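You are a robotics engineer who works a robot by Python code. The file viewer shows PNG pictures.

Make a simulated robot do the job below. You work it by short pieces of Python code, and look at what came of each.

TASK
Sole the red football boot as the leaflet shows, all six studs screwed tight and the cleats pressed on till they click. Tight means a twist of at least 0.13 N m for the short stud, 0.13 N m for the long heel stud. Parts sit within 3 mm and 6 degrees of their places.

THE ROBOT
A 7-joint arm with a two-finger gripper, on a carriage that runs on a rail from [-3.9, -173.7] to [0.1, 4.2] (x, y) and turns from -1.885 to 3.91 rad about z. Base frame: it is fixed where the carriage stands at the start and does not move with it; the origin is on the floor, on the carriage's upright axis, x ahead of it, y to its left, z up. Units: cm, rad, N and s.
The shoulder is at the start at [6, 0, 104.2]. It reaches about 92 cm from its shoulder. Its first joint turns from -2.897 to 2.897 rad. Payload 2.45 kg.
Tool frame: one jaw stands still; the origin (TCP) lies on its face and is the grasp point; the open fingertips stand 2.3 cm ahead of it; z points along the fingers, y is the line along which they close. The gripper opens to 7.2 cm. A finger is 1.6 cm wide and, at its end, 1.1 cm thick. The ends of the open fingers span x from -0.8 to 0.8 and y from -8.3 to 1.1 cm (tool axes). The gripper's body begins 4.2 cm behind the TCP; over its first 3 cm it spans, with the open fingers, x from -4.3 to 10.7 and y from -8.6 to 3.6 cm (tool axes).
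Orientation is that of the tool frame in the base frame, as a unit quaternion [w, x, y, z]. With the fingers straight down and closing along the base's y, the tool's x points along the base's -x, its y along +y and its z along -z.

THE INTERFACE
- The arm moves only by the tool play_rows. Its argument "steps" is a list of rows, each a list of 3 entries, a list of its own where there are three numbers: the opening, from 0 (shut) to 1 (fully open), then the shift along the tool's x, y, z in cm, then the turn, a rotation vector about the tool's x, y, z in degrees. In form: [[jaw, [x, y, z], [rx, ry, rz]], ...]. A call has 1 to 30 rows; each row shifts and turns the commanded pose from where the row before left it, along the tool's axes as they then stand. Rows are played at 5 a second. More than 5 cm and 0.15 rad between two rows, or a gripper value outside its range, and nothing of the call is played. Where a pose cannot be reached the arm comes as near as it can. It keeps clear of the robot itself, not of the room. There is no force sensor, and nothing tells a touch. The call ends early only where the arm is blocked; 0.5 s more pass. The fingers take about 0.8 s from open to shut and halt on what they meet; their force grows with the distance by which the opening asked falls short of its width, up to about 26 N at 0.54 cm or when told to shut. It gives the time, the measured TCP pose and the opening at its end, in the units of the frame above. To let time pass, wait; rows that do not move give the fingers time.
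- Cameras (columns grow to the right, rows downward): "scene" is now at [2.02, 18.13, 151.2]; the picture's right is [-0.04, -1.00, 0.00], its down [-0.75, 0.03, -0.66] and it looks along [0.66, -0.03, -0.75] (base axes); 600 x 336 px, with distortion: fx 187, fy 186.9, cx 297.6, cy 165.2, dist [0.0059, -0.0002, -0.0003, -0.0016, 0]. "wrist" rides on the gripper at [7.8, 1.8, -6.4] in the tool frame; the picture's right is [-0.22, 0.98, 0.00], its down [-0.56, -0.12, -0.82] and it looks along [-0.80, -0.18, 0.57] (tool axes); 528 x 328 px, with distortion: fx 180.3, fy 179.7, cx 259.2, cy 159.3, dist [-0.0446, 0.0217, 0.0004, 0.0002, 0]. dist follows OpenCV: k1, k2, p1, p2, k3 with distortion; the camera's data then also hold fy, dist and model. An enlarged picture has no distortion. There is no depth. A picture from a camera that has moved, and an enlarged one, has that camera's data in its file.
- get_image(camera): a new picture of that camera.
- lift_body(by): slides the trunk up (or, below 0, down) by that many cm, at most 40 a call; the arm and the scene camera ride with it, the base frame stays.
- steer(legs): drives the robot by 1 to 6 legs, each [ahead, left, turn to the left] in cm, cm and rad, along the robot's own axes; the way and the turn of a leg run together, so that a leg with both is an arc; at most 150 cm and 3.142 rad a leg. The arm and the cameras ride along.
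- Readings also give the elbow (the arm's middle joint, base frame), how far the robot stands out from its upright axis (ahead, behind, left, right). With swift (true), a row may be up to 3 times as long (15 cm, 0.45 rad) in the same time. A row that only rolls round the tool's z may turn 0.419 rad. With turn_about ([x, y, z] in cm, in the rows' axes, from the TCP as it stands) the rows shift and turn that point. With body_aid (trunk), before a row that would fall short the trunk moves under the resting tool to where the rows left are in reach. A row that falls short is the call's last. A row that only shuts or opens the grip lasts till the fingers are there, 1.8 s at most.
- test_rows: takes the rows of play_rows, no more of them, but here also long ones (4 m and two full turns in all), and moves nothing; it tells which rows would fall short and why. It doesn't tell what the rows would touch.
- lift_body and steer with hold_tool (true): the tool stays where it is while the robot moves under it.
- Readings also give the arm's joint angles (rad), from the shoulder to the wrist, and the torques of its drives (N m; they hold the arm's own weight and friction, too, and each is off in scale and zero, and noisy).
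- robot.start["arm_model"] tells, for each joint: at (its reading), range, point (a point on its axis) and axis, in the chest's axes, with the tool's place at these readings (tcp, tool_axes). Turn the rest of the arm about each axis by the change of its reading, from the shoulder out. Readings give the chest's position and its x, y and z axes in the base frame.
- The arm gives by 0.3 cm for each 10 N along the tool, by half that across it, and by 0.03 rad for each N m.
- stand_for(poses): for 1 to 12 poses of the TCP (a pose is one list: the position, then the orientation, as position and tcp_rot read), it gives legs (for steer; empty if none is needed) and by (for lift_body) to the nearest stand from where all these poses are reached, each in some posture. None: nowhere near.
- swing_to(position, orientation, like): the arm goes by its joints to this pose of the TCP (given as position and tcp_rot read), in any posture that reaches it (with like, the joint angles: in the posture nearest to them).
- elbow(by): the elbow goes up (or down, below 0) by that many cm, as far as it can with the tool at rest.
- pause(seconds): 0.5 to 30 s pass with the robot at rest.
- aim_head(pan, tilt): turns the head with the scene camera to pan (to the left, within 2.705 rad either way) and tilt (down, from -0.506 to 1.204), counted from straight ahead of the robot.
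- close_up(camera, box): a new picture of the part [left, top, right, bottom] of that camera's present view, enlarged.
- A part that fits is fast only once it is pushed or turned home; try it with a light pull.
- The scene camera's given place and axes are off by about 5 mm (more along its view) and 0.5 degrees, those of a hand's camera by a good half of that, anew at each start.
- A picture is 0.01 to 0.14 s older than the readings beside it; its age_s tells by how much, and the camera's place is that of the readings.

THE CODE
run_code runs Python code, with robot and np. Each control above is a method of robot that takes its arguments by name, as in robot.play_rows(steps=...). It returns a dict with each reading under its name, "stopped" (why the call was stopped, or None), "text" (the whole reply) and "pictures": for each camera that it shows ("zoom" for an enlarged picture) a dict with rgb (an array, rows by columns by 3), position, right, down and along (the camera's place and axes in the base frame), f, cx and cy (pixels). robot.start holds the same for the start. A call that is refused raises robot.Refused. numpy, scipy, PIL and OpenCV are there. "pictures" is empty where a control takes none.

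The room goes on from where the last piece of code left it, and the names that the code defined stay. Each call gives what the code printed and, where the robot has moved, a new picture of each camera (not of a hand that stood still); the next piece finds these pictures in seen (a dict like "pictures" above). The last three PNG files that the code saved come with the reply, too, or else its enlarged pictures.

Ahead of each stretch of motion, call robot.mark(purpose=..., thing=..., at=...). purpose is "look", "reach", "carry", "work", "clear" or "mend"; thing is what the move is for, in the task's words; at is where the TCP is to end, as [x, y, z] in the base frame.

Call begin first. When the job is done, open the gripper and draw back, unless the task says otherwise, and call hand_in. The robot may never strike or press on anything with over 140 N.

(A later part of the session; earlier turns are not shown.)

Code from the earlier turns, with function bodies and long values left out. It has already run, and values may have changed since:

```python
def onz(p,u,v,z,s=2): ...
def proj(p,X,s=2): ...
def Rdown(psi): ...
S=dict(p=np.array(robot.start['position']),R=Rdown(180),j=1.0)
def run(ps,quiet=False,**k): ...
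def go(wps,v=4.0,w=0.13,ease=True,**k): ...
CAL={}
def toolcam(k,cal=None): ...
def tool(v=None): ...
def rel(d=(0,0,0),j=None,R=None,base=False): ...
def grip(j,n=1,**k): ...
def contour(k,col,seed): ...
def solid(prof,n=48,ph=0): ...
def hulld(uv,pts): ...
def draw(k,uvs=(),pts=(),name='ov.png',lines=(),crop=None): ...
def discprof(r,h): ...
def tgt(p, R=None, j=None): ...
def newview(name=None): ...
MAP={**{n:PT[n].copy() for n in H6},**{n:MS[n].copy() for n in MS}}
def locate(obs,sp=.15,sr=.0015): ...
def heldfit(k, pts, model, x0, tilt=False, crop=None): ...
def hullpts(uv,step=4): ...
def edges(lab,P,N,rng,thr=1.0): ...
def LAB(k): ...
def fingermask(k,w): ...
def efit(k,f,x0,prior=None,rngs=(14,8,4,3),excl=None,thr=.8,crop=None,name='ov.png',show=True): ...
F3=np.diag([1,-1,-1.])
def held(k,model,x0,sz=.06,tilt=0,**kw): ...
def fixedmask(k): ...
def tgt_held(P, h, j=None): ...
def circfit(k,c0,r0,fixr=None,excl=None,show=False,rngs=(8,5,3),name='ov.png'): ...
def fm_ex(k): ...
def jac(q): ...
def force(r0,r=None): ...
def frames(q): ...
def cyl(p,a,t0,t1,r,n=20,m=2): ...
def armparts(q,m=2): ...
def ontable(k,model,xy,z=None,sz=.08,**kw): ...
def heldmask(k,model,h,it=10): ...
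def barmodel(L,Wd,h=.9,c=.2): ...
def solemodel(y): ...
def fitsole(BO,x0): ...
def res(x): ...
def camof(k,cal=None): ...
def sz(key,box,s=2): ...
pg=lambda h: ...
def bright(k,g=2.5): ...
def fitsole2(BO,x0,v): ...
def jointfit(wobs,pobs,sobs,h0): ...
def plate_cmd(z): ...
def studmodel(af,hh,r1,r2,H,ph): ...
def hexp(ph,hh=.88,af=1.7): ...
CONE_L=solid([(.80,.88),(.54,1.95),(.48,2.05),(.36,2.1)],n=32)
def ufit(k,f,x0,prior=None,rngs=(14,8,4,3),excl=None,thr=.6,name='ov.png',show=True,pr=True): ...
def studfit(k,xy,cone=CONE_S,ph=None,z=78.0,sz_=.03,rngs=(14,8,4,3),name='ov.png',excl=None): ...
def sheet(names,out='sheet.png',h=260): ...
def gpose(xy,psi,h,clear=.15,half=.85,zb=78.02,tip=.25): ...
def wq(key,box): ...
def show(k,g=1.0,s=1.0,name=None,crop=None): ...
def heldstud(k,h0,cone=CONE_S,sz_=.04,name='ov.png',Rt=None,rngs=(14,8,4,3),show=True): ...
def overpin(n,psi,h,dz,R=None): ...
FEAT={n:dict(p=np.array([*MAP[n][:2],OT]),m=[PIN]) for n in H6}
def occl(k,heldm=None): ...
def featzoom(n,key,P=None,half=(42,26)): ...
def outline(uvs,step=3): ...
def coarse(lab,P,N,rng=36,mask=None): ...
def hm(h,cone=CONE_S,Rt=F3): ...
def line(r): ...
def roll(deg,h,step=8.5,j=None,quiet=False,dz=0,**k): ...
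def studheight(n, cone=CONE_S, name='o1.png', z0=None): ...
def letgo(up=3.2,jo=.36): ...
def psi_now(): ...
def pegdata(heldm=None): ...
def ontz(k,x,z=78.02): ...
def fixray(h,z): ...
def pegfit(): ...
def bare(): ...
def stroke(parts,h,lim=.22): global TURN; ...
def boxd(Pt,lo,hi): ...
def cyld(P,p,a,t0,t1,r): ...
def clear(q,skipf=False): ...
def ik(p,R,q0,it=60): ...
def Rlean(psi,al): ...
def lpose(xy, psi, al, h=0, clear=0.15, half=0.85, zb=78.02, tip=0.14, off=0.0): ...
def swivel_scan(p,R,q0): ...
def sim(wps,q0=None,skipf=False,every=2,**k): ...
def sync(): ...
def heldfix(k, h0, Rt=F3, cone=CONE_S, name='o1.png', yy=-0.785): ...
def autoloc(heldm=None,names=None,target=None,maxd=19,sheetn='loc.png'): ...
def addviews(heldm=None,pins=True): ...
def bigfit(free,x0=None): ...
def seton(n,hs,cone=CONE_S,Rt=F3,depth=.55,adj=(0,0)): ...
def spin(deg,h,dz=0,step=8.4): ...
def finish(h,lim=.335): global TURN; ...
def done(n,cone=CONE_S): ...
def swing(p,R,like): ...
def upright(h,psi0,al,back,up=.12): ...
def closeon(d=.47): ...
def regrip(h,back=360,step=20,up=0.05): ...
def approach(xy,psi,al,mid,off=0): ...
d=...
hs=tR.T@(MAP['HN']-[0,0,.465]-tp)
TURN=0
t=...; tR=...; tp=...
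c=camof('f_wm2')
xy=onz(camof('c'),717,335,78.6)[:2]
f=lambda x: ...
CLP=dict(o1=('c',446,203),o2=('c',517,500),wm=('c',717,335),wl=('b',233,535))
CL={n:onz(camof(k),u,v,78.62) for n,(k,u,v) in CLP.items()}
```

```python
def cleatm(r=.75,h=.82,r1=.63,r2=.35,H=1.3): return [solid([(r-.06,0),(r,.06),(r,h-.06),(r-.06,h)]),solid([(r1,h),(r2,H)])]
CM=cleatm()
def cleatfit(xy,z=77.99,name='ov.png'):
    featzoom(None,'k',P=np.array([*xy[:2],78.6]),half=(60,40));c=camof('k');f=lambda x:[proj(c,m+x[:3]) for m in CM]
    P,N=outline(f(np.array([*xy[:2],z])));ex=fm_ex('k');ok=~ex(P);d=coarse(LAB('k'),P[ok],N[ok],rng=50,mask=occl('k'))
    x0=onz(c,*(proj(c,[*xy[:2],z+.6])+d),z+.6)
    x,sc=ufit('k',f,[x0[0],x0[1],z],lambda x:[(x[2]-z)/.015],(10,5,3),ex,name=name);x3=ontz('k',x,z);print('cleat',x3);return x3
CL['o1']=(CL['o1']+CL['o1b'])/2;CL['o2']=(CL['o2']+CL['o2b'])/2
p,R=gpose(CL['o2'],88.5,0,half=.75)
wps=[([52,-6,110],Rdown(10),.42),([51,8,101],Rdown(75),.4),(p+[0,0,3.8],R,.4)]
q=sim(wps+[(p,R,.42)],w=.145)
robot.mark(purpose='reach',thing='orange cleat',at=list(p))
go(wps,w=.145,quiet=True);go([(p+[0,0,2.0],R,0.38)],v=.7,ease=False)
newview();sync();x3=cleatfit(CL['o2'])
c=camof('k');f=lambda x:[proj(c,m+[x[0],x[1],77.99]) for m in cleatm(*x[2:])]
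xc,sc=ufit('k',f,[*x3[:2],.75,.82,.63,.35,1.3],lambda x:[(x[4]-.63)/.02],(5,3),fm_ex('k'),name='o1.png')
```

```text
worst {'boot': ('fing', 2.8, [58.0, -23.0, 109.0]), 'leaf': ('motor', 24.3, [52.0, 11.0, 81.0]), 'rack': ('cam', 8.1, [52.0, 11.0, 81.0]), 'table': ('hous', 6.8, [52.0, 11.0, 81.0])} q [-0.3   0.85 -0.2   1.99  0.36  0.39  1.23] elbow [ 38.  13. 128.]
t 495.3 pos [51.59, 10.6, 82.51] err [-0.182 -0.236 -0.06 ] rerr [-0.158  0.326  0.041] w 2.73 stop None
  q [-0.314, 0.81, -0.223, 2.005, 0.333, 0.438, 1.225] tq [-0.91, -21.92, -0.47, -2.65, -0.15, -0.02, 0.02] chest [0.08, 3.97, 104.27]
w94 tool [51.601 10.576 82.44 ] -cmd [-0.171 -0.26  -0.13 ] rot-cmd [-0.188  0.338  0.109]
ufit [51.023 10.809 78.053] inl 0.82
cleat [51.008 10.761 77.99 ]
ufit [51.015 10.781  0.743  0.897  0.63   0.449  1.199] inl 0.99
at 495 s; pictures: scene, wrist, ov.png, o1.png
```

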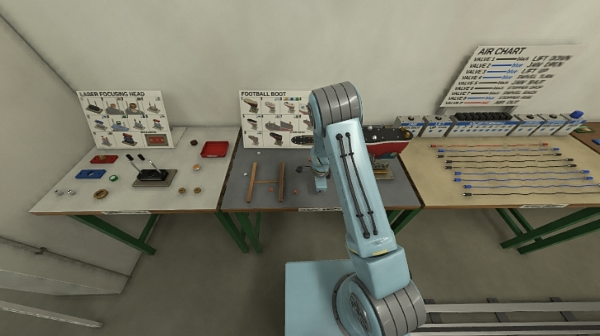

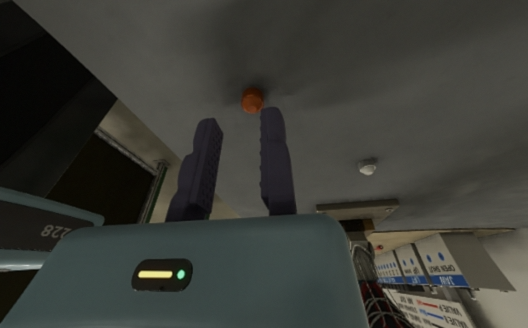

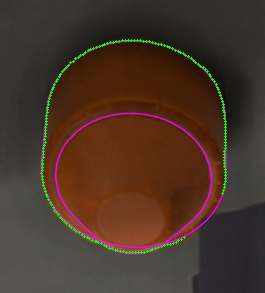

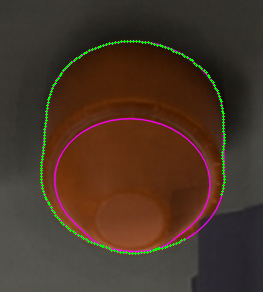

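```python
CM=cleatm(.745,.87,.63,.33,1.32)
def hc(h,Rt=F3): return np.concatenate(CM)@Rt.T+h
def heldcleat(h0,Rt=F3,name='o1.png',yy=-.69):
    wq('k',[205,80,295,145]);c=toolcam('k');f=lambda x:[proj(c,m@Rt.T+x[:3]) for m in CM];up=Rt[:,2];h0=np.array([h0[0],yy,h0[2]])
    h,sc=ufit('k',f,h0,lambda x:[((x-h0)@up)/.02,(x[1]-yy)/.03],(24,12,6,3),fm_ex('k'),name=name)
    d=h+.6*up-CAL['tc'];d/=np.linalg.norm(d)
    t=np.average([0,((h0-h)@up)/(d@up),(yy-h[1])/d[1]],weights=[1/.1**2,1/.08**2,1/.09**2]);h=h+t*d;print('held',h,round(t,2));return h
def pickcleat(x3,psi,al=0,off=0,tip=.3):
    p,R=lpose(x3,psi,al,clear=.12,half=.75,zb=77.99,tip=tip,off=off);u=-R[:,2]
    go([tgt(p+u*1.0,R=R,j=.33),tgt(p,R=R,j=.3)],v=.6,ease=False,quiet=True);grip(0,quiet=True);line(S['r'])
    newview();sync();tp,tR=tool();h0=tR.T@(x3-tp);print(h0);return heldcleat(h0,Rlean(0,al).T)
def pegtop(n): return FEAT[n]['p']+[0,0,.5]
def hoverpeg(n,h,R,dz=.9): return pegtop(n)+[0,0,dz]-R@h
hs=pickcleat(x3,88.5);R1=Rdown(88.5);p1=hoverpeg('hN',hs,R1)
wps=[rel((0,0,-3)),([50.5,6,101],R1,0),([52,-6,109],R1,0),(p1+[-1,2,3],R1,0),(p1+[0,0,1.6],R1,0)]
q=sim(wps+[(p1,R1,0)],skipf=True)
robot.mark(purpose='carry',thing='orange cleat',at=list(p1-[0,0,1.4]))
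go(wps,quiet=True);go([(p1,R1,0)],v=.6,ease=False)
newview();o=autoloc(hc(hs),names=list(FEAT),target='hN');tp,tR=tool();print(tp+tR@hs-pegtop('hN'));sync()
```

```text
t 497.3 err [ 0.04  0.17 -0.02] z 80.57 lag [-0.  -0.2 -0. ] w 1.42 q7 1.227 tq [-1.21, -22.05, -0.41, -2.67, -0.11, 0.03, 0.06]
w95 tool [51.949 10.853 80.548] -cmd [ 0.071  0.115 -0.042] rot-cmd [-0.172  0.098  0.027]
[-0.108 -0.934  2.56 ]
ufit [ 0.001 -0.657  2.527] inl 0.78
held [-0.047 -0.672  2.578] 0.07
worst {'boot': ('motor', 5.8, [51.0, 7.0, 97.0]), 'leaf': ('motor', 24.7, [52.0, 11.0, 82.0]), 'rack': ('cam', 9.6, [52.0, 11.0, 82.0]), 'table': ('hous', 8.7, [52.0, 11.0, 82.0])} q [ 0.17  0.68 -0.45  1.36 -0.09  1.38  0.56] elbow [ 34.  -2. 134.]
t 501.6 pos [59.29, -20.39, 106.12] err [ 0.019 -0.069  0.062] rerr [-0.162  0.002  0.041] w 1.42 stop None
  q [0.176, 0.677, -0.429, 1.36, -0.106, 1.377, 0.572] tq [-1.12, -23.73, -1.17, -6.33, -0.11, -0.02, 0.03] chest [0.08, 3.96, 104.29]
w96 tool [ 59.277 -20.304 106.113] -cmd [0.006 0.017 0.055] rot-cmd [-0.172  0.101  0.061]
autoloc [-0.069  0.091  0.01 ] {'HF': [-0.02, 0.0], 'hN': [0.0, -0.0], 'hF': [0.0, 0.01]}
[-0.068  0.099  0.966]
at 502 s; pictures: scene, wrist, o1.png, loc.png
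```

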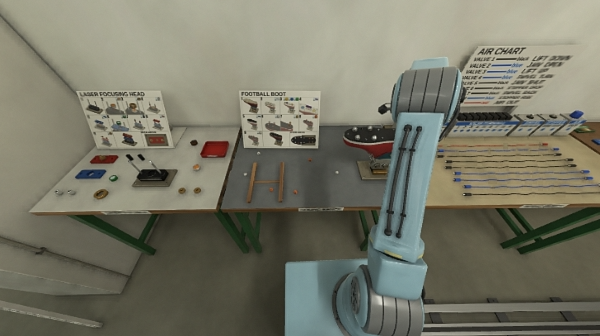

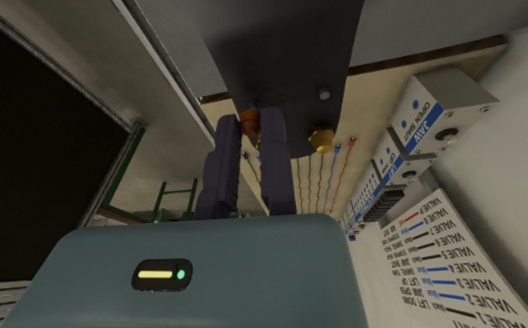

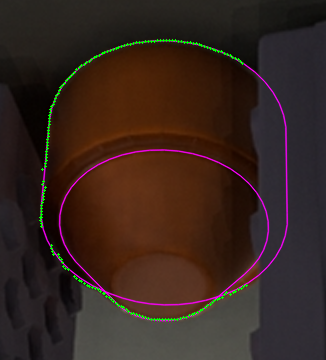

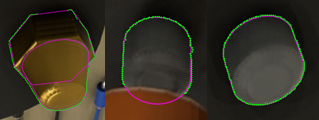

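```python
def others(n): return [m for m in FEAT if m!=n]
def topeg(n,hs,Rt=F3):
    go([tgt_held(pegtop(n)+[0,0,.5],hs),tgt_held(pegtop(n)+[0,0,.15],hs)],v=.3,ease=False,quiet=True)
    newview();autoloc(hc(hs,Rt),names=others(n),sheetn='loc0.png');tp,tR=tool();d=tp+tR@hs-pegtop(n);print('over',d);return d
def depth(n,hs,Rt=F3):
    newview();autoloc(hc(hs,Rt),names=others(n));tp,tR=tool();d=tp+tR@hs-FEAT[n]['p'];print('cleat-seat',d);return d
d=topeg('hN',hs);r0=S['r']
go([tgt_held(pegtop('hN')+[0,0,0],hs),tgt_held(pegtop('hN')+[0,0,-.4],hs)],v=.15,ease=False,quiet=True);line(S['r']);print(force(r0))
d=depth('hN',hs)
```

```text
w97 tool [ 59.221 -20.488 105.185] -cmd [-0.055 -0.176 -0.122] rot-cmd [-0.211  0.171  0.01 ]
autoloc [-0.014  0.028  0.02 ] {'HF': [-0.02, 0.03], 'hF': [0.0, -0.0]}
over [-0.072 -0.15   0.049]
t 503.6 err [0.04 0.03 0.2 ] z 105.06 lag [-0.  -0.3 -0. ] w 1.42 q7 0.579 tq [-1.31, -22.14, -0.9, -5.66, 0.0, 0.06, 0.09]
[-0.307 -0.339  3.181]
w98 tool [ 59.38  -20.288 105.001] -cmd [ 0.032 -0.126  0.143] rot-cmd [-0.335  0.094  0.08 ]
autoloc [-0.004  0.054 -0.021] {'HF': [-0.02, 0.01], 'hF': [0.0, -0.0]}
cleat-seat [0.101 0.07  0.323]
at 504 s; pictures: scene, wrist, loc0.png, loc.png
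```

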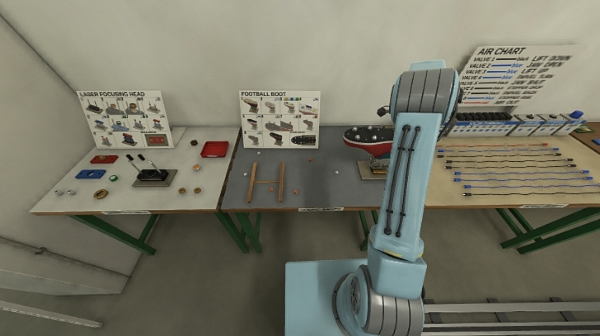

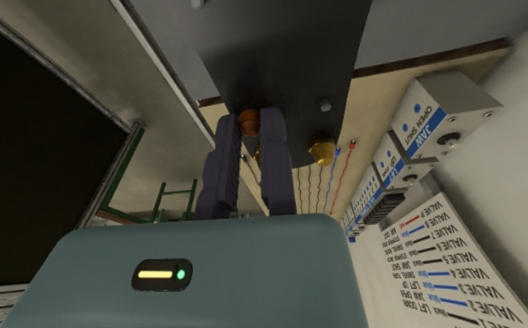

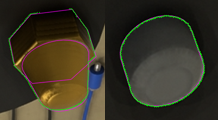

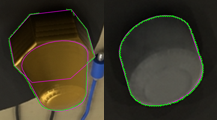

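```python
go([rel((-.06,-.04,-.05),base=True),rel((-.06,-.04,-.15),base=True)],v=.1,ease=False,quiet=True);line(S['r']);print(force(r0))
d=depth('hN',hs);h2=heldcleat(hs)
```

```text
t 504.3 err [ 0.06 -0.1  -0.03] z 104.68 lag [-0.  -0.3 -0. ] w 1.42 q7 0.579 tq [-1.37, -21.71, -0.99, -6.04, -0.11, 0.09, 0.09]
[-0.33  -0.119  2.781]
w99 tool [ 59.295 -20.283 104.694] -cmd [ 0.007 -0.081 -0.015] rot-cmd [-0.245  0.037  0.095]
autoloc [-0.022  0.008  0.006] {'HF': [-0.01, 0.01], 'hF': [0.0, -0.0]}
cleat-seat [0.    0.033 0.041]
ufit [ 0.06  -0.633  2.455] inl 0.82
held [-0.051 -0.666  2.572] 0.16
at 504 s; pictures: scene, wrist, loc.png, o1.png
```

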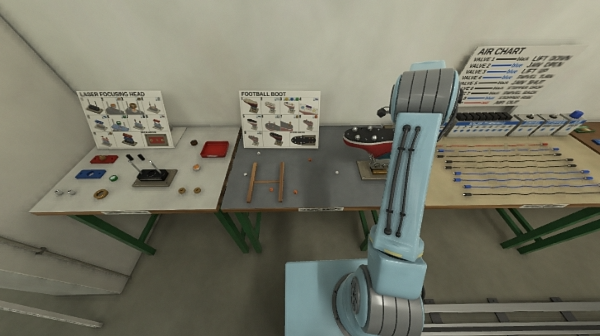

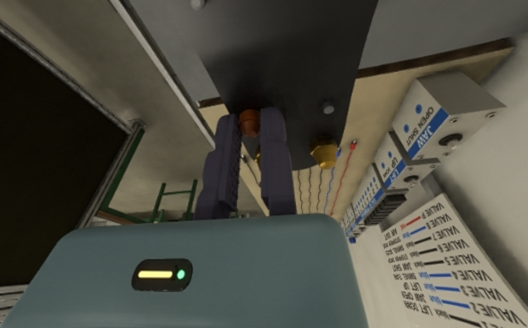

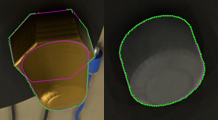

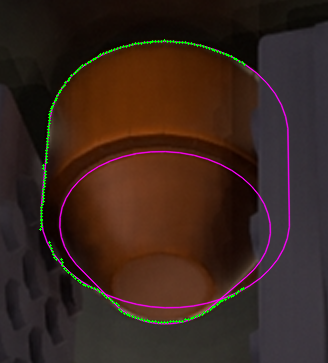

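```python
robot.mark(purpose='work',thing='orange cleat',at=list(S['p']))
go([rel((0,0,-.35),base=True)],v=.12,ease=False,quiet=True);line(S['r']);print(force(r0))
d=depth('hN',hs);h2=heldcleat(hs)
```

```text
t 505.1 err [ 0.11 -0.26  0.38] z 104.74 lag [-0.1 -0.2 -0. ] w 1.42 q7 0.581 tq [-1.07, -18.82, -0.47, -4.57, -0.03, 0.23, 0.05]
[ 0.061 -0.604  7.481]
w100 tool [ 59.376 -20.401 104.606] -cmd [ 0.088 -0.198  0.248] rot-cmd [-0.29  -0.001  0.009]
autoloc [-0.074  0.063 -0.022] {'HF': [-0.02, 0.02], 'hF': [0.01, -0.01]}
cleat-seat [ 0.03  -0.03  -0.074]
ufit [ 0.055 -0.634  2.46 ] inl 0.78
held [-0.052 -0.666  2.573] 0.16
at 505 s; pictures: scene, wrist, loc.png, o1.png
```

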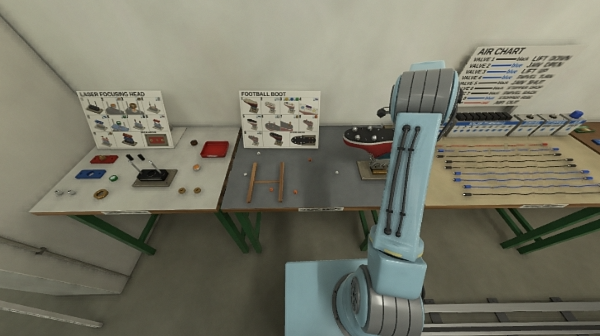

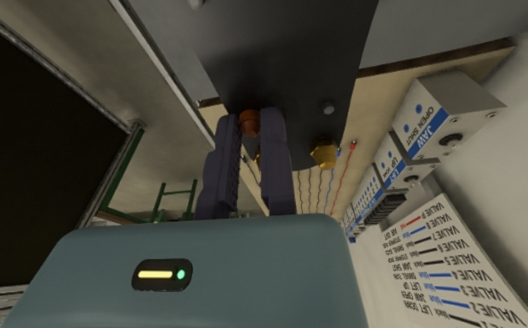

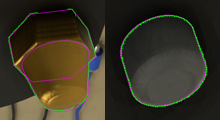

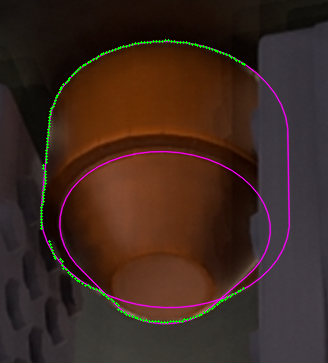

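```python
go([rel((0,0,-.3),base=True)],v=.12,ease=False,quiet=True);line(S['r']);F=force(r0);print(F)
d1=depth('hN',hs)
go([rel((0,0,F[2]*.03+.17),base=True)],v=.25,ease=False,quiet=True);line(S['r']);print(force(r0))
d2=depth('hN',hs);h2=heldcleat(hs)
```

```text
t 505.9 err [ 0.11 -0.25  0.68] z 104.74 lag [ 0.1 -0.4 -0. ] w 1.42 q7 0.581 tq [-0.98, -15.79, 0.09, -2.33, -0.08, 0.12, 0.03]
[ 0.25  -0.245 14.115]
w101 tool [ 59.424 -20.367 104.581] -cmd [ 0.136 -0.165  0.523] rot-cmd [-0.402  0.078  0.105]
autoloc [-0.117  0.021 -0.001] {'HF': [-0.01, 0.02], 'hF': [0.0, -0.0]}
cleat-seat [ 0.032 -0.045 -0.077]
t 506.7 err [ 0.11 -0.26  0.09] z 104.74 lag [ 0.2 -0.3 -0. ] w 1.42 q7 0.581 tq [-2.42, -23.67, -0.46, -6.11, 0.06, 0.53, 0.05]
[ 1.355 -2.675 -0.043]
w102 tool [ 59.375 -20.361 104.611] -cmd [ 0.088 -0.159 -0.041] rot-cmd [-0.353  0.168  0.085]
autoloc [-0.069  0.027 -0.013] {'HF': [-0.01, 0.01], 'hF': [0.0, -0.0]}
cleat-seat [ 0.028 -0.031 -0.059]
ufit [ 0.055 -0.634  2.459] inl 0.8
held [-0.053 -0.666  2.574] 0.16
at 507 s; pictures: scene, wrist, loc.png, o1.png
```

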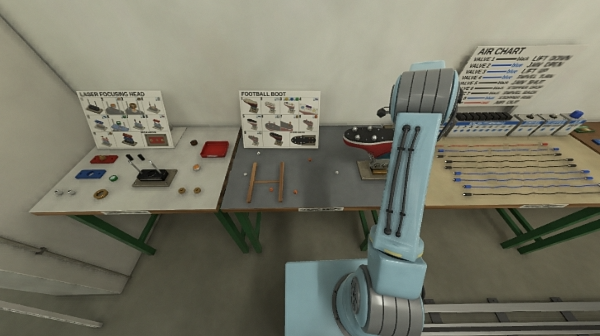

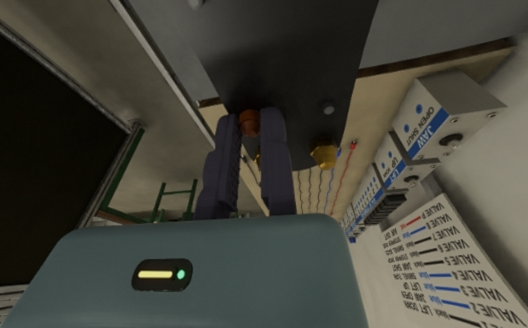

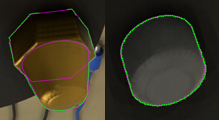

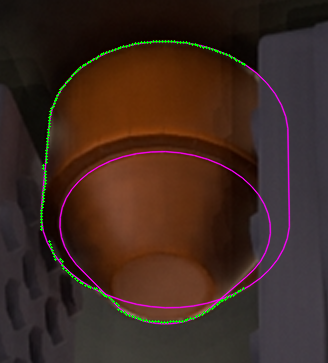

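```python
go([rel((0,0,.2),base=True)],v=.2,ease=False,quiet=True);line(S['r']);print(force(r0))
d2=depth('hN',hs);h2=heldcleat(hs)
```

```text
t 507.2 err [ 0.11 -0.26 -0.11] z 104.74 lag [ 0.2 -0.2 -0. ] w 1.42 q7 0.581 tq [-2.5, -25.99, -0.71, -7.54, 0.09, 0.53, 0.05]
[ 1.015 -2.785 -4.372]
w103 tool [ 59.378 -20.364 104.611] -cmd [ 0.09  -0.161 -0.241] rot-cmd [-0.325  0.199  0.086]
autoloc [-0.07   0.028 -0.014] {'HF': [-0.01, 0.01], 'hF': [0.0, -0.0]}
cleat-seat [ 0.028 -0.031 -0.059]
ufit [ 0.056 -0.634  2.458] inl 0.83
held [-0.052 -0.666  2.572] 0.16
at 507 s; pictures: scene, wrist, loc.png, o1.png
```

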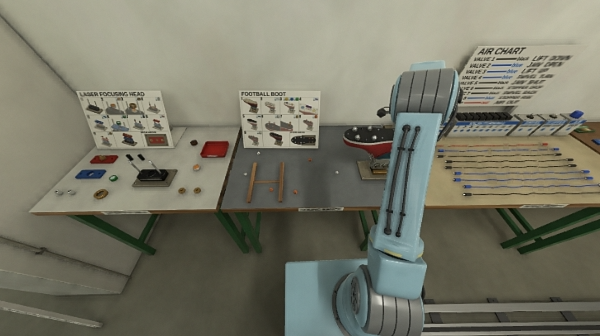

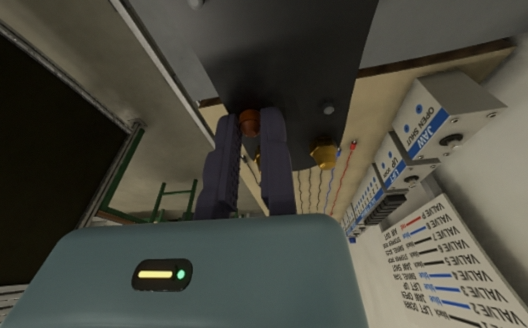

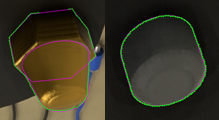

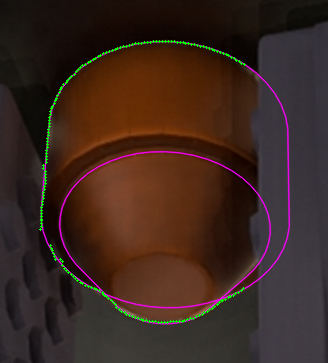

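```python
def release(n,up=3.6):
    FEAT[n]=dict(p=FEAT[n]['p'],m=CM)
    run([(S['p']-[0,0,.12],S['R'],.31)]*2,quiet=True)
    a=S['p']+S['R']@[0,.3,0];go([(a+[0,0,.5],S['R'],.32),(a+[0,0,up],S['R'],.38)],v=1.8,quiet=True);newview();sync()
def fetch(key,n,what,via_in,via_out,psi=88.5):
    p,R=gpose(CL[key],psi,0,half=.75);wps=[(a,R,.38) for a in via_in]+[(p+[0,0,3.8],R,.38)]
    sim(wps+[(p,R,.38)],skipf=True);robot.mark(purpose='reach',thing=what,at=list(p))
    go(wps,quiet=True);go([(p+[0,0,2.0],R,0.38)],v=.7,ease=False,quiet=True)
    newview();sync();x3=cleatfit(CL[key],name='_a.png');assert np.linalg.norm(x3[:2]-CL[key][:2])<.6
    hs=pickcleat(x3,psi);sheet(['_a.png','o1.png'],'pick.png',h=200);assert 1.25<S['r']['width']<1.6
    R1=Rdown(88.5);p1=hoverpeg(n,hs,R1)
    wps=[rel((0,0,-3))]+[(a,R1,0) for a in via_out]+[(p1+[-1,2,3],R1,0),(p1+[0,0,1.6],R1,0)]
    sim(wps+[(p1,R1,0)],skipf=True);robot.mark(purpose='carry',thing=what,at=list(p1-[0,0,1.4]))
    go(wps,quiet=True);go([(p1,R1,0)],v=.6,ease=False,quiet=True)
    newview();autoloc(hc(hs),names=list(FEAT),target=n);tp,tR=tool();print(tp+tR@hs-pegtop(n));sync();return hs
robot.mark(purpose='clear',thing='orange cleat',at=list(S['p']+[0,0,3.6]));release('hN')
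hs=fetch('o3','hF','orange cleat',[[52,-6,109],[50.5,14,99]],[[50.5,12,100],[54,-6,109]])
```

```text
w104 tool [ 59.624 -20.118 108.403] -cmd [0.037 0.093 0.071] rot-cmd [-0.247  0.176 -0.023]
worst {'boot': ('motor', 6.5, [51.0, 2.0, 105.0]), 'leaf': ('motor', 26.0, [51.0, 21.0, 81.0]), 'rack': ('hous', 5.7, [51.0, 21.0, 81.0]), 'table': ('hous', 6.8, [51.0, 21.0, 81.0])} q [-0.53  0.87 -0.21  1.94  0.33  0.44  1.46] elbow [ 35.  20. 128.]
w105 tool [50.594 21.199 82.391] -cmd [ 0.084 -0.206 -0.179] rot-cmd [-0.373  0.135  0.041]
ufit [49.683 21.383 78.003] inl 0.99
cleat [49.679 21.373 77.99 ]
t 515.6 err [ 0.01 -0.03  0.1 ] z 80.69 lag [ 0.2 -0.3 -0. ] w 1.33 q7 1.463 tq [-1.32, -22.66, -0.54, -2.93, -0.1, 0.03, 0.08]
w106 tool [50.472 21.314 80.652] -cmd [-0.077 -0.036  0.062] rot-cmd [-0.279  0.16  -0.036]
[ 0.051 -0.787  2.664]
ufit [ 0.11  -0.617  2.658] inl 0.78
held [ 0.028 -0.641  2.748] 0.12
worst {'boot': ('motor', 6.0, [52.0, 2.0, 105.0]), 'leaf': ('motor', 26.6, [50.0, 21.0, 83.0]), 'rack': ('hous', 7.6, [50.0, 21.0, 83.0]), 'table': ('hous', 8.8, [50.0, 21.0, 83.0])} q [ 0.2   0.79 -0.42  1.12 -0.14  1.52  0.57] elbow [ 36.  -4. 130.]
w107 tool [ 63.936 -20.223 106.286] -cmd [0.067 0.289 0.057] rot-cmd [-0.241  0.141  0.005]
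autoloc [-0.051  0.026 -0.011] {'wN': [-0.01, -0.0], 'hN': [0.04, 0.02], 'hF': [0.0, -0.0]}
[0.009 0.303 0.948]
at 520 s; pictures: scene, wrist, pick.png, loc.png
```

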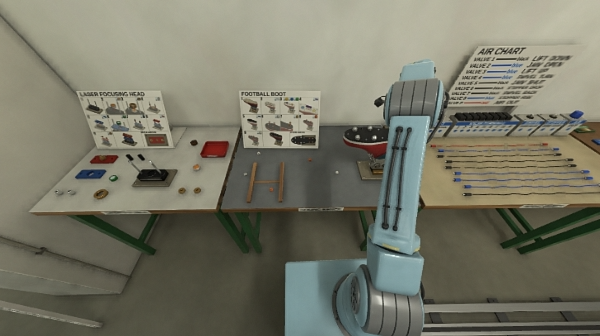

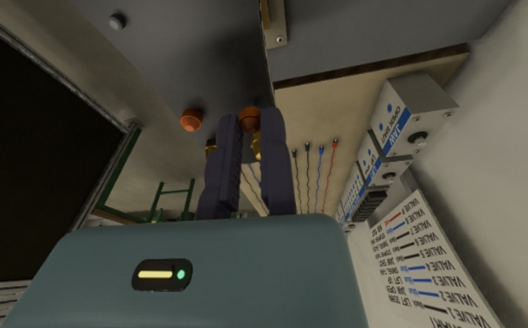

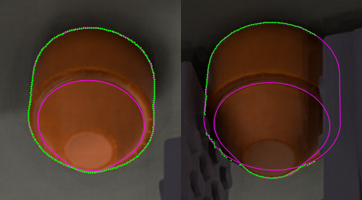

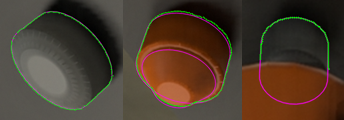

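```python
import inspect
robot.mark(purpose='carry',thing='orange cleat',at=list(tgt_held(FEAT['hF']['p'],hs)[0]))
d=topeg('hF',hs)
```

```text
w108 tool [ 63.798 -20.635 105.383] -cmd [-0.078 -0.135 -0.094] rot-cmd [-0.324  0.139  0.038]
autoloc [-0.052  0.047  0.052] {'wN': [-0.0, -0.0], 'hN': [0.04, 0.02]}
over [-0.129 -0.092  0.108]
at 521 s; pictures: scene, wrist, loc0.png
```

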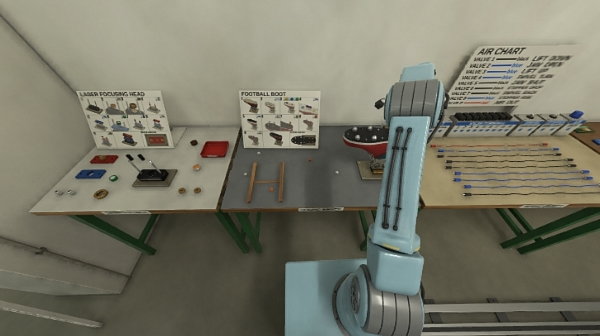

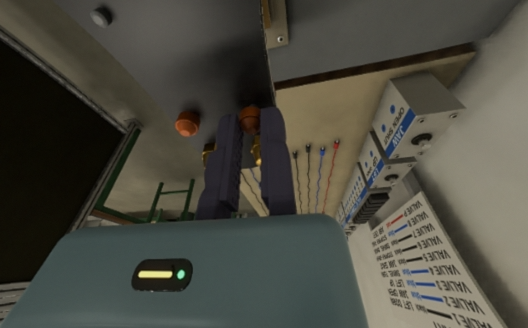

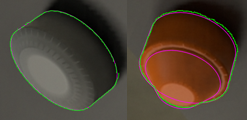

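```python
n='hF';r0=S['r'];c=np.array([d[0]/2*.8,d[1]/2*.8,0])
go([tgt_held(pegtop(n)+c+[0,0,.05],hs),tgt_held(pegtop(n)+c+[0,0,-.4],hs)],v=.15,ease=False)
print(force(r0));d=depth(n,hs)
```

```text
t 522.3 pos [63.93, -20.54, 105.14] err [-0.024 -0.096  0.171] rerr [-0.24   0.246  0.041] w 1.33 stop None
  q [0.192, 0.803, -0.422, 1.145, -0.12, 1.489, 0.572] tq [-1.29, -25.38, -1.42, -6.41, -0.14, -0.1, 0.1] chest [0.12, 3.97, 104.34]
[-0.749  0.53   1.521]
w109 tool [ 63.914 -20.621 105.088] -cmd [-0.04  -0.177  0.119] rot-cmd [-0.234  0.152 -0.046]
autoloc [-0.03   0.048  0.032] {'HF': [-0.02, -0.02], 'wN': [-0.0, -0.0], 'hN': [0.04, 0.01]}
cleat-seat [ 0.007 -0.072  0.293]
at 522 s; pictures: scene, wrist, loc.png
```

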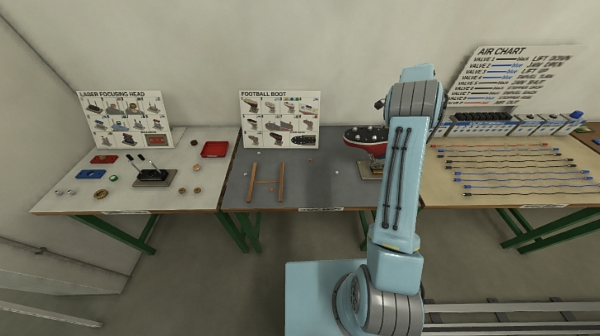

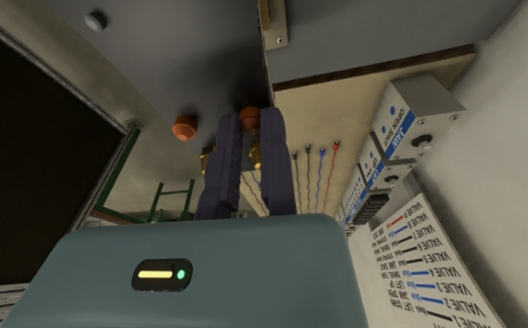

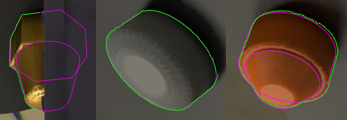

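```python
robot.mark(purpose='work',thing='orange cleat',at=list(tgt_held(FEAT[n]['p'],hs)[0]))
go([rel((0,.04,-.45),base=True)],v=.15,ease=False)
print(force(r0));d=depth(n,hs)
```

```text
t 523.4 pos [63.9, -20.53, 104.81] err [-0.054 -0.126  0.291] rerr [0.002 0.162 0.041] w 1.33 stop None
  q [0.192, 0.81, -0.421, 1.145, -0.117, 1.484, 0.572] tq [-0.89, -22.57, -1.33, -6.22, -0.17, -0.58, 0.09] chest [0.07, 4.0, 104.35]
[-3.759  2.541  5.436]
w110 tool [ 63.927 -20.582 104.745] -cmd [-0.027 -0.177  0.226] rot-cmd [-0.139  0.239  0.022]
autoloc [-0.037  0.055  0.012] {'HF': [-0.01, -0.01], 'wN': [-0.0, -0.0], 'hN': [0.03, 0.01]}
cleat-seat [ 0.009 -0.021 -0.068]
at 523 s; pictures: scene, wrist, loc.png
```

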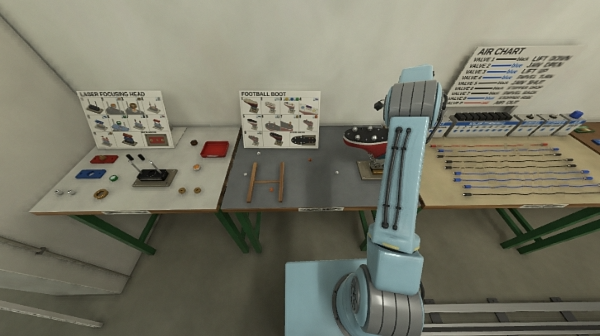

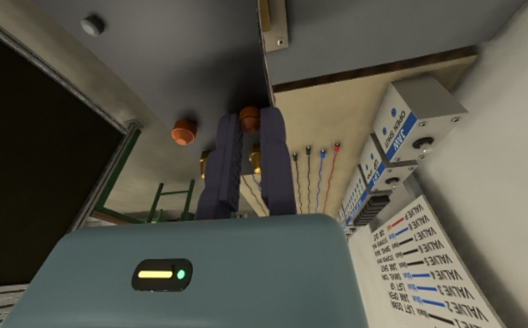

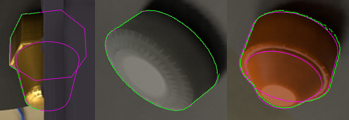

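```python
go([rel((0,0,-.36),base=True)],v=.18,ease=False);F=force(r0);print(F);d=depth(n,hs)
assert F[2]>10
go([rel((0,0,F[2]/24+.2),base=True)],v=.25,ease=False);print(force(r0));d=depth(n,hs)
```

```text
t 524.0 pos [63.9, -20.53, 104.81] err [-0.054 -0.126  0.651] rerr [0.002 0.162 0.041] w 1.33 stop None
  q [0.192, 0.81, -0.421, 1.147, -0.115, 1.482, 0.574] tq [-0.77, -18.78, -1.06, -4.12, -0.16, -0.66, 0.11] chest [-0.09, 4.01, 104.16]
[-3.787  2.914 12.008]
w111 tool [ 63.91  -20.572 104.713] -cmd [-0.044 -0.168  0.554] rot-cmd [-0.121  0.21  -0.039]
autoloc [-0.021  0.04   0.045] {'HF': [-0.02, -0.01], 'wN': [-0.0, -0.0], 'hN': [0.04, 0.01]}
cleat-seat [ 0.009 -0.026 -0.068]
t 524.8 pos [63.91, -20.53, 104.81] err [-0.044 -0.126 -0.049] rerr [0.004 0.324 0.041] w 1.33 stop None
  q [0.192, 0.81, -0.421, 1.145, -0.119, 1.489, 0.572] tq [-0.8, -26.5, -1.69, -8.21, -0.21, -0.5, 0.04] chest [0.02, 3.92, 104.25]
[-3.427  2.282 -1.156]
w112 tool [ 63.896 -20.558 104.743] -cmd [-0.058 -0.154 -0.116] rot-cmd [-0.069  0.402 -0.035]
autoloc [-0.015  0.021 -0.002] {'wN': [-0.0, -0.0], 'hN': [0.03, 0.01]}
cleat-seat [-0.008 -0.029 -0.083]
at 525 s; pictures: scene, wrist, loc.png
```

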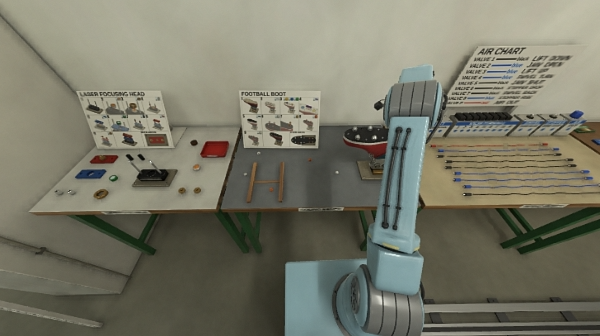

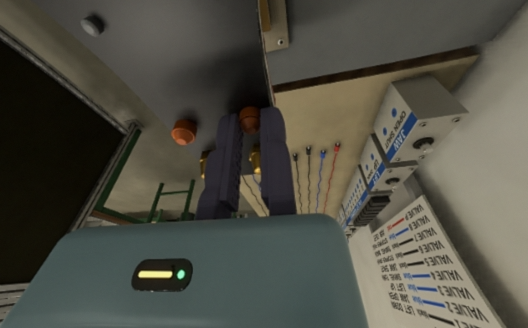

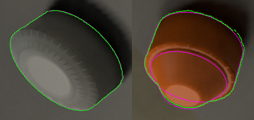

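```python
go([rel((0,0,.15),base=True)],v=.15,ease=False);print(force(r0));d=depth(n,hs)
```

```text
t 525.3 pos [63.9, -20.53, 104.81] err [-0.054 -0.126 -0.199] rerr [0.084 0.242 0.041] w 1.33 stop None
  q [0.192, 0.806, -0.421, 1.15, -0.117, 1.482, 0.572] tq [-0.22, -30.12, -2.74, -9.24, -0.51, -0.41, 0.01] chest [0.05, 3.91, 104.26]
[-1.196  2.734 -6.666]
w113 tool [ 63.867 -20.589 104.794] -cmd [-0.087 -0.185 -0.215] rot-cmd [-0.104  0.236  0.012]
autoloc [ 0.01   0.055 -0.038] {'wN': [-0.0, -0.0], 'hN': [0.03, 0.01]}
cleat-seat [-0.004 -0.028 -0.069]
at 525 s; pictures: scene, wrist, loc.png
```

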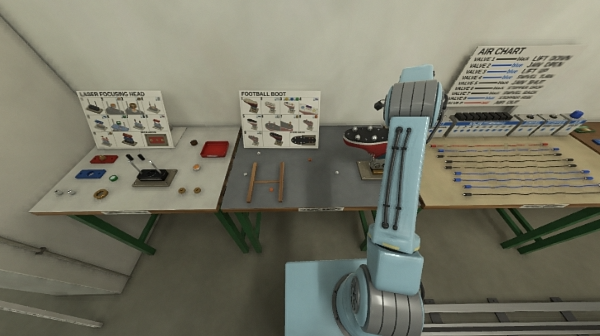

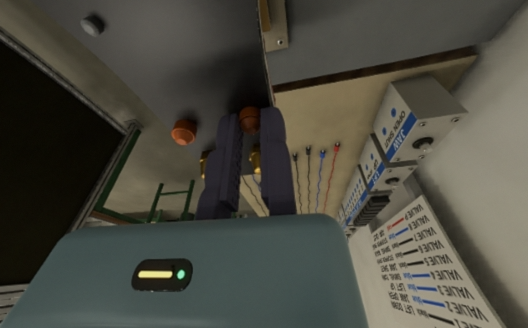

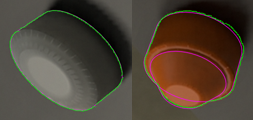

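```python
robot.mark(purpose='clear',thing='orange cleat',at=list(S['p']+[0.3,0,3.6]))
S['p']=S['p']-[0,0,.05]
release(n)
print(autoloc(names=list(FEAT)))
sz([222,140,330,208])
p,R=gpose(CL['o4'],88.5,0,half=.75);print(p)
sim([(a,R,.38) for a in [[54,-8,109.5],[51,10,101],[52,28,88]]]+[(p+[0,0,3.8],R,.38),(p,R,.38)],skipf=True)
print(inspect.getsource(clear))
```

```text
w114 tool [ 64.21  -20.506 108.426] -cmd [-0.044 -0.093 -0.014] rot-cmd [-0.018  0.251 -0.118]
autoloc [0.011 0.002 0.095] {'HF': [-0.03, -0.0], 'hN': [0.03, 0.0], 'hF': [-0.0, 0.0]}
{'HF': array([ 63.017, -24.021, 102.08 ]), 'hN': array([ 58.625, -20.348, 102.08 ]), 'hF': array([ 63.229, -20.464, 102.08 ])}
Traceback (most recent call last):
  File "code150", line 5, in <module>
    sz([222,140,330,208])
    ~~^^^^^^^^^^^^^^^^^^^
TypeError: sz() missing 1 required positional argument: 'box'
at 528 s; pictures: scene, wrist, loc.png
```

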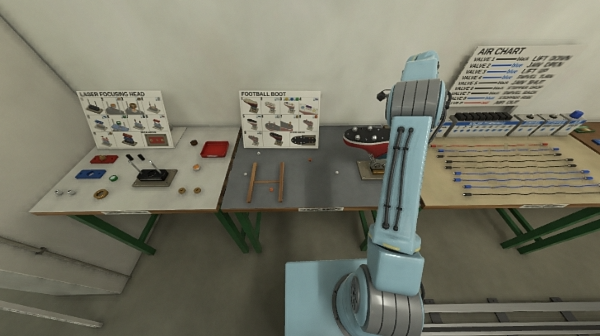

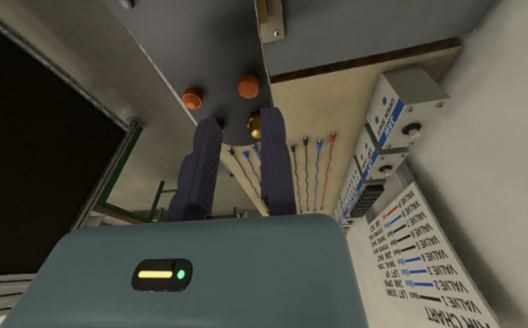

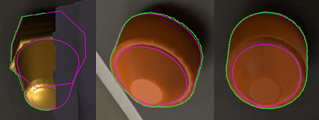

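```python
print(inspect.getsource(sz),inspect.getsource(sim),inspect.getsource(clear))
sz('tab',[222,140,330,208]);sz('leaf',[236,88,324,152])
p,R=gpose(CL['o4'],88.5,0,half=.75);print(p)
sim([(a,R,.38) for a in [[54,-8,109.5],[51,10,101],[52,28,88]]]+[(p+[0,0,3.8],R,.38),(p,R,.38)],skipf=True)
```

```text
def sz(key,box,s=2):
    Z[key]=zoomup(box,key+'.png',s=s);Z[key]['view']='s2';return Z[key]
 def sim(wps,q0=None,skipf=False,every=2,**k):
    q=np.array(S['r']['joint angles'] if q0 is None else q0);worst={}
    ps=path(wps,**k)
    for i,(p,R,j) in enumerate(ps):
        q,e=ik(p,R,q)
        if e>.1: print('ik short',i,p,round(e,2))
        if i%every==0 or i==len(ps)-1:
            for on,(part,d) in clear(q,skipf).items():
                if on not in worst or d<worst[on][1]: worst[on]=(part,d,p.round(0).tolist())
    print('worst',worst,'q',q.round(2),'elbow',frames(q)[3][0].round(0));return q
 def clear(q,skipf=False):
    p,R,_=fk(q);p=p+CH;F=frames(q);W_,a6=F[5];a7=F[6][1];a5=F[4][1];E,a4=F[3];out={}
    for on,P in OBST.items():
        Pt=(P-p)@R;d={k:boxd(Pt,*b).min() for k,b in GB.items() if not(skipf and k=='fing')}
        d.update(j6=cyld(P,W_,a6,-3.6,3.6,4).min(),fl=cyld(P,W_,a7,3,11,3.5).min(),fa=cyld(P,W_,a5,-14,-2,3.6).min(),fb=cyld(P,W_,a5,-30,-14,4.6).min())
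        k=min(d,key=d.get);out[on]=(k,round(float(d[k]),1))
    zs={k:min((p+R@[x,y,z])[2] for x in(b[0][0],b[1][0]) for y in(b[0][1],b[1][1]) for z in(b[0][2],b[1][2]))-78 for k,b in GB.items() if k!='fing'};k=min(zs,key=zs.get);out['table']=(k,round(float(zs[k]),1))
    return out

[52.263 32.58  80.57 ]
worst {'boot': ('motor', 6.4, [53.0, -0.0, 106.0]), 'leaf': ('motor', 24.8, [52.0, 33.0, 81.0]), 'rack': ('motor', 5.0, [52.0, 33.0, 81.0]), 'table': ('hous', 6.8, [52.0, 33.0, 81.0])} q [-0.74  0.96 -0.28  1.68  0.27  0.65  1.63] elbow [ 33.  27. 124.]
at 528 s; pictures: tab.png, leaf.png
```

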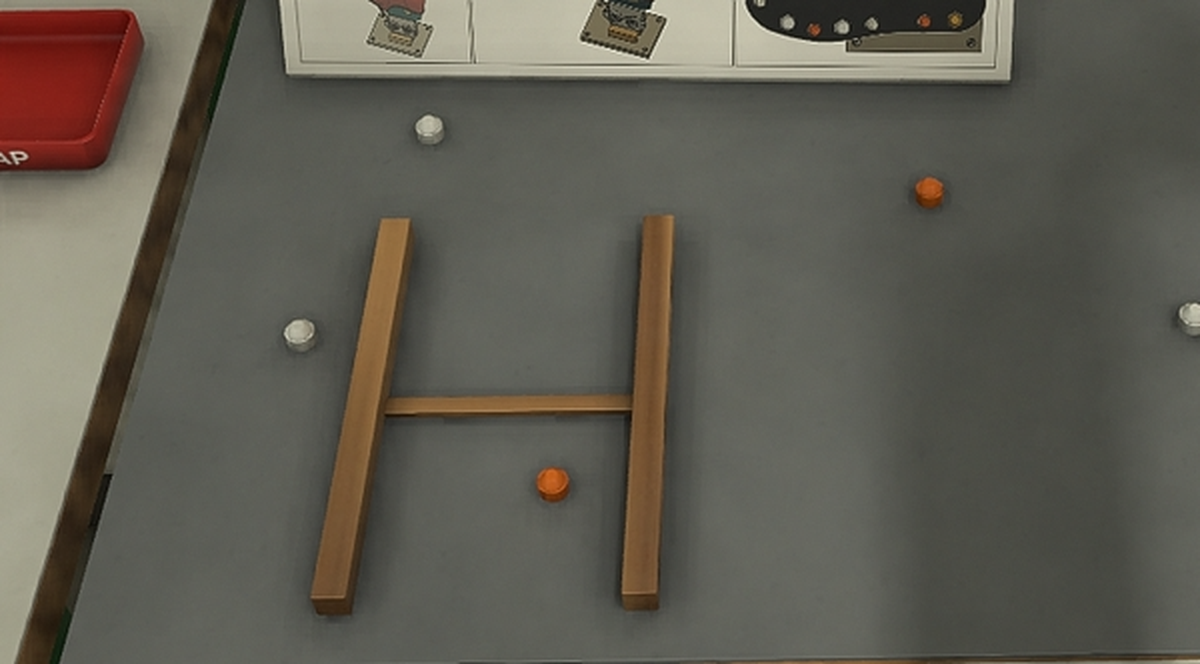

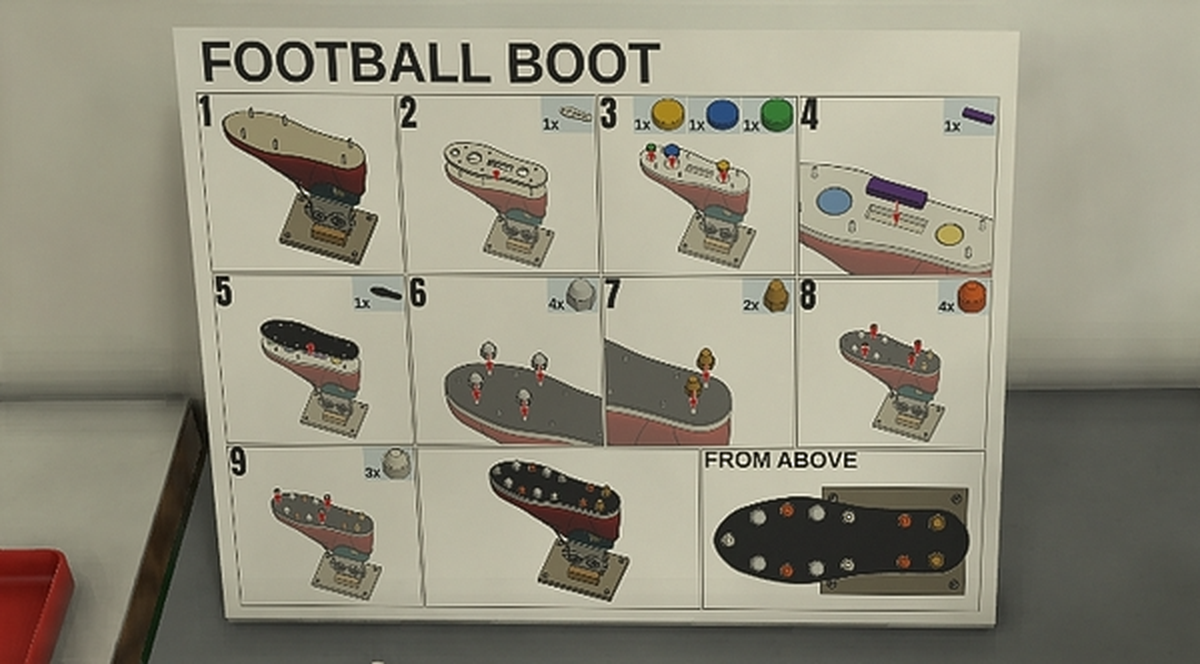

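```python
n='fN'
hs=fetch('o4',n,'orange cleat',[[56,-8,109.5],[52,10,102],[52,28,89]],[[52,24,92],[53,7,105.5]])
```

```text
worst {'boot': ('motor', 5.8, [54.0, 2.0, 105.0]), 'leaf': ('motor', 24.8, [52.0, 33.0, 81.0]), 'rack': ('motor', 5.0, [52.0, 33.0, 81.0]), 'table': ('hous', 6.8, [52.0, 33.0, 81.0])} q [-0.74  0.96 -0.28  1.68  0.27  0.65  1.63] elbow [ 33.  27. 124.]
w115 tool [52.254 32.375 82.653] -cmd [-0.009 -0.205  0.083] rot-cmd [-0.052  0.267 -0.116]
ufit [51.418 32.631 78.085] inl 0.99
cleat [51.392 32.561 77.99 ]
t 534.6 err [0.17 0.03 0.02] z 80.61 lag [0.1 0.1 0.1] w 1.4 q7 1.641 tq [-1.27, -24.95, -1.07, -4.03, -0.08, 0.06, 0.08]
w116 tool [52.361 32.581 80.629] -cmd [0.099 0.043 0.039] rot-cmd [-0.058  0.157 -0.156]
[-0.045 -0.961  2.642]
ufit [ 0.031 -0.638  2.511] inl 0.83
held [-0.076 -0.67   2.625] 0.16
worst {'boot': ('motor', 6.1, [59.0, -7.0, 106.0]), 'leaf': ('motor', 25.3, [52.0, 33.0, 83.0]), 'rack': ('motor', 7.0, [52.0, 33.0, 83.0]), 'table': ('hous', 8.8, [52.0, 33.0, 83.0])} q [-0.08  0.56 -0.43  1.57 -0.09  1.25  0.83] elbow [ 31.   4. 137.]
w117 tool [ 58.586  -7.226 106.127] -cmd [0.086 0.024 0.022] rot-cmd [-0.039  0.187 -0.105]
autoloc [-0.038  0.096 -0.034] {'TN': [-0.0, -0.01], 'TF': [0.0, -0.01], 'MF': [0.0, 0.01], 'fN': [-0.0, 0.0], 'fF': [-0.0, 0.01], 'wF': [0.02, -0.03]}
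[0.039 0.12  0.89 ]
at 539 s; pictures: scene, wrist, pick.png, loc.png
```

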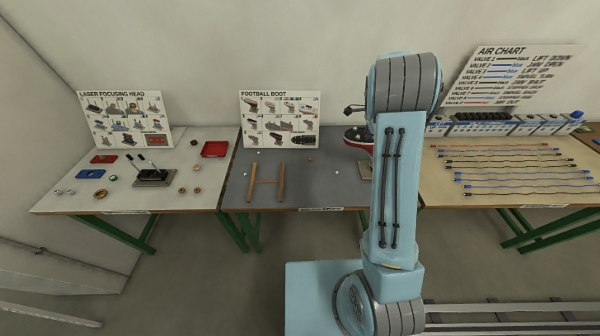

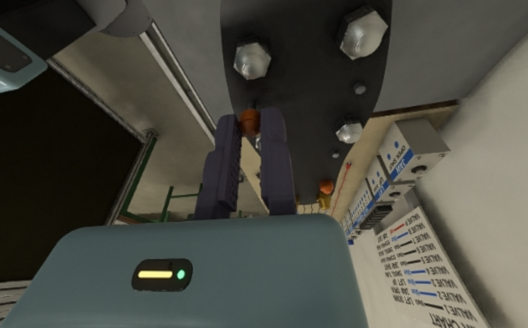

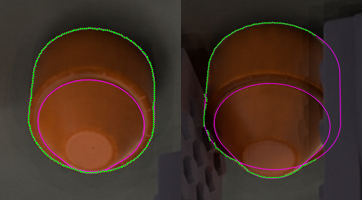

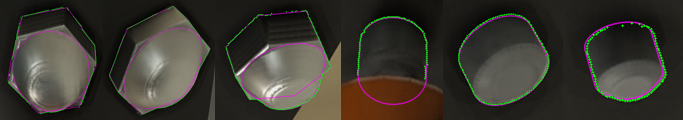

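```python
d=topeg(n,hs)
```

```text
w118 tool [ 58.532  -7.27  105.332] -cmd [ 0.023 -0.02  -0.02 ] rot-cmd [-0.033  0.259 -0.109]
autoloc [-0.028  0.114  0.008] {'TN': [-0.0, -0.0], 'TF': [0.01, -0.01], 'MF': [-0.01, 0.02], 'fF': [-0.01, 0.01], 'wF': [0.02, -0.02]}
over [-0.008  0.094  0.138]
at 540 s; pictures: scene, wrist, loc0.png
```

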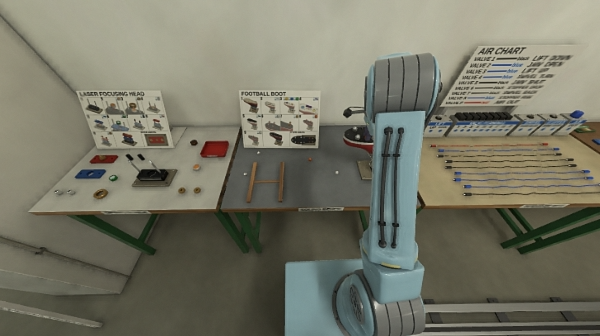

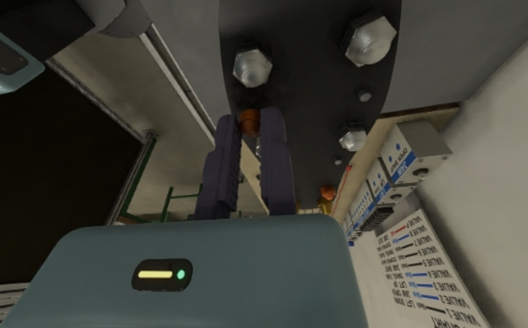

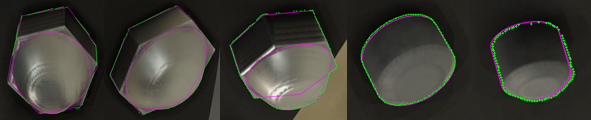

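```python
def slideon(n,hs,d,Rt=F3,k=.4):
    c=np.array([d[0]*k,d[1]*k,0])
    go([tgt_held(pegtop(n)+c+[0,0,.05],hs),tgt_held(pegtop(n)+c+[0,0,-.45],hs)],v=.15,ease=False,quiet=True)
    print(force(r0));return depth(n,hs,Rt)
r0=S['r'];robot.mark(purpose='work',thing='orange cleat',at=list(tgt_held(FEAT[n]['p'],hs)[0]))
d=slideon(n,hs,d)
```

```text
[-0.983  0.729  1.254]
w119 tool [ 58.539  -7.343 104.787] -cmd [ 0.025 -0.036  0.023] rot-cmd [-0.001  0.242 -0.156]
autoloc [ 0.005  0.067 -0.019] {'TN': [-0.01, 0.0], 'TF': [0.0, -0.01], 'MF': [-0.01, 0.01], 'fF': [-0.0, 0.02], 'wF': [0.01, -0.02]}
cleat-seat [ 0.033 -0.024  0.066]
at 541 s; pictures: scene, wrist, loc.png
```

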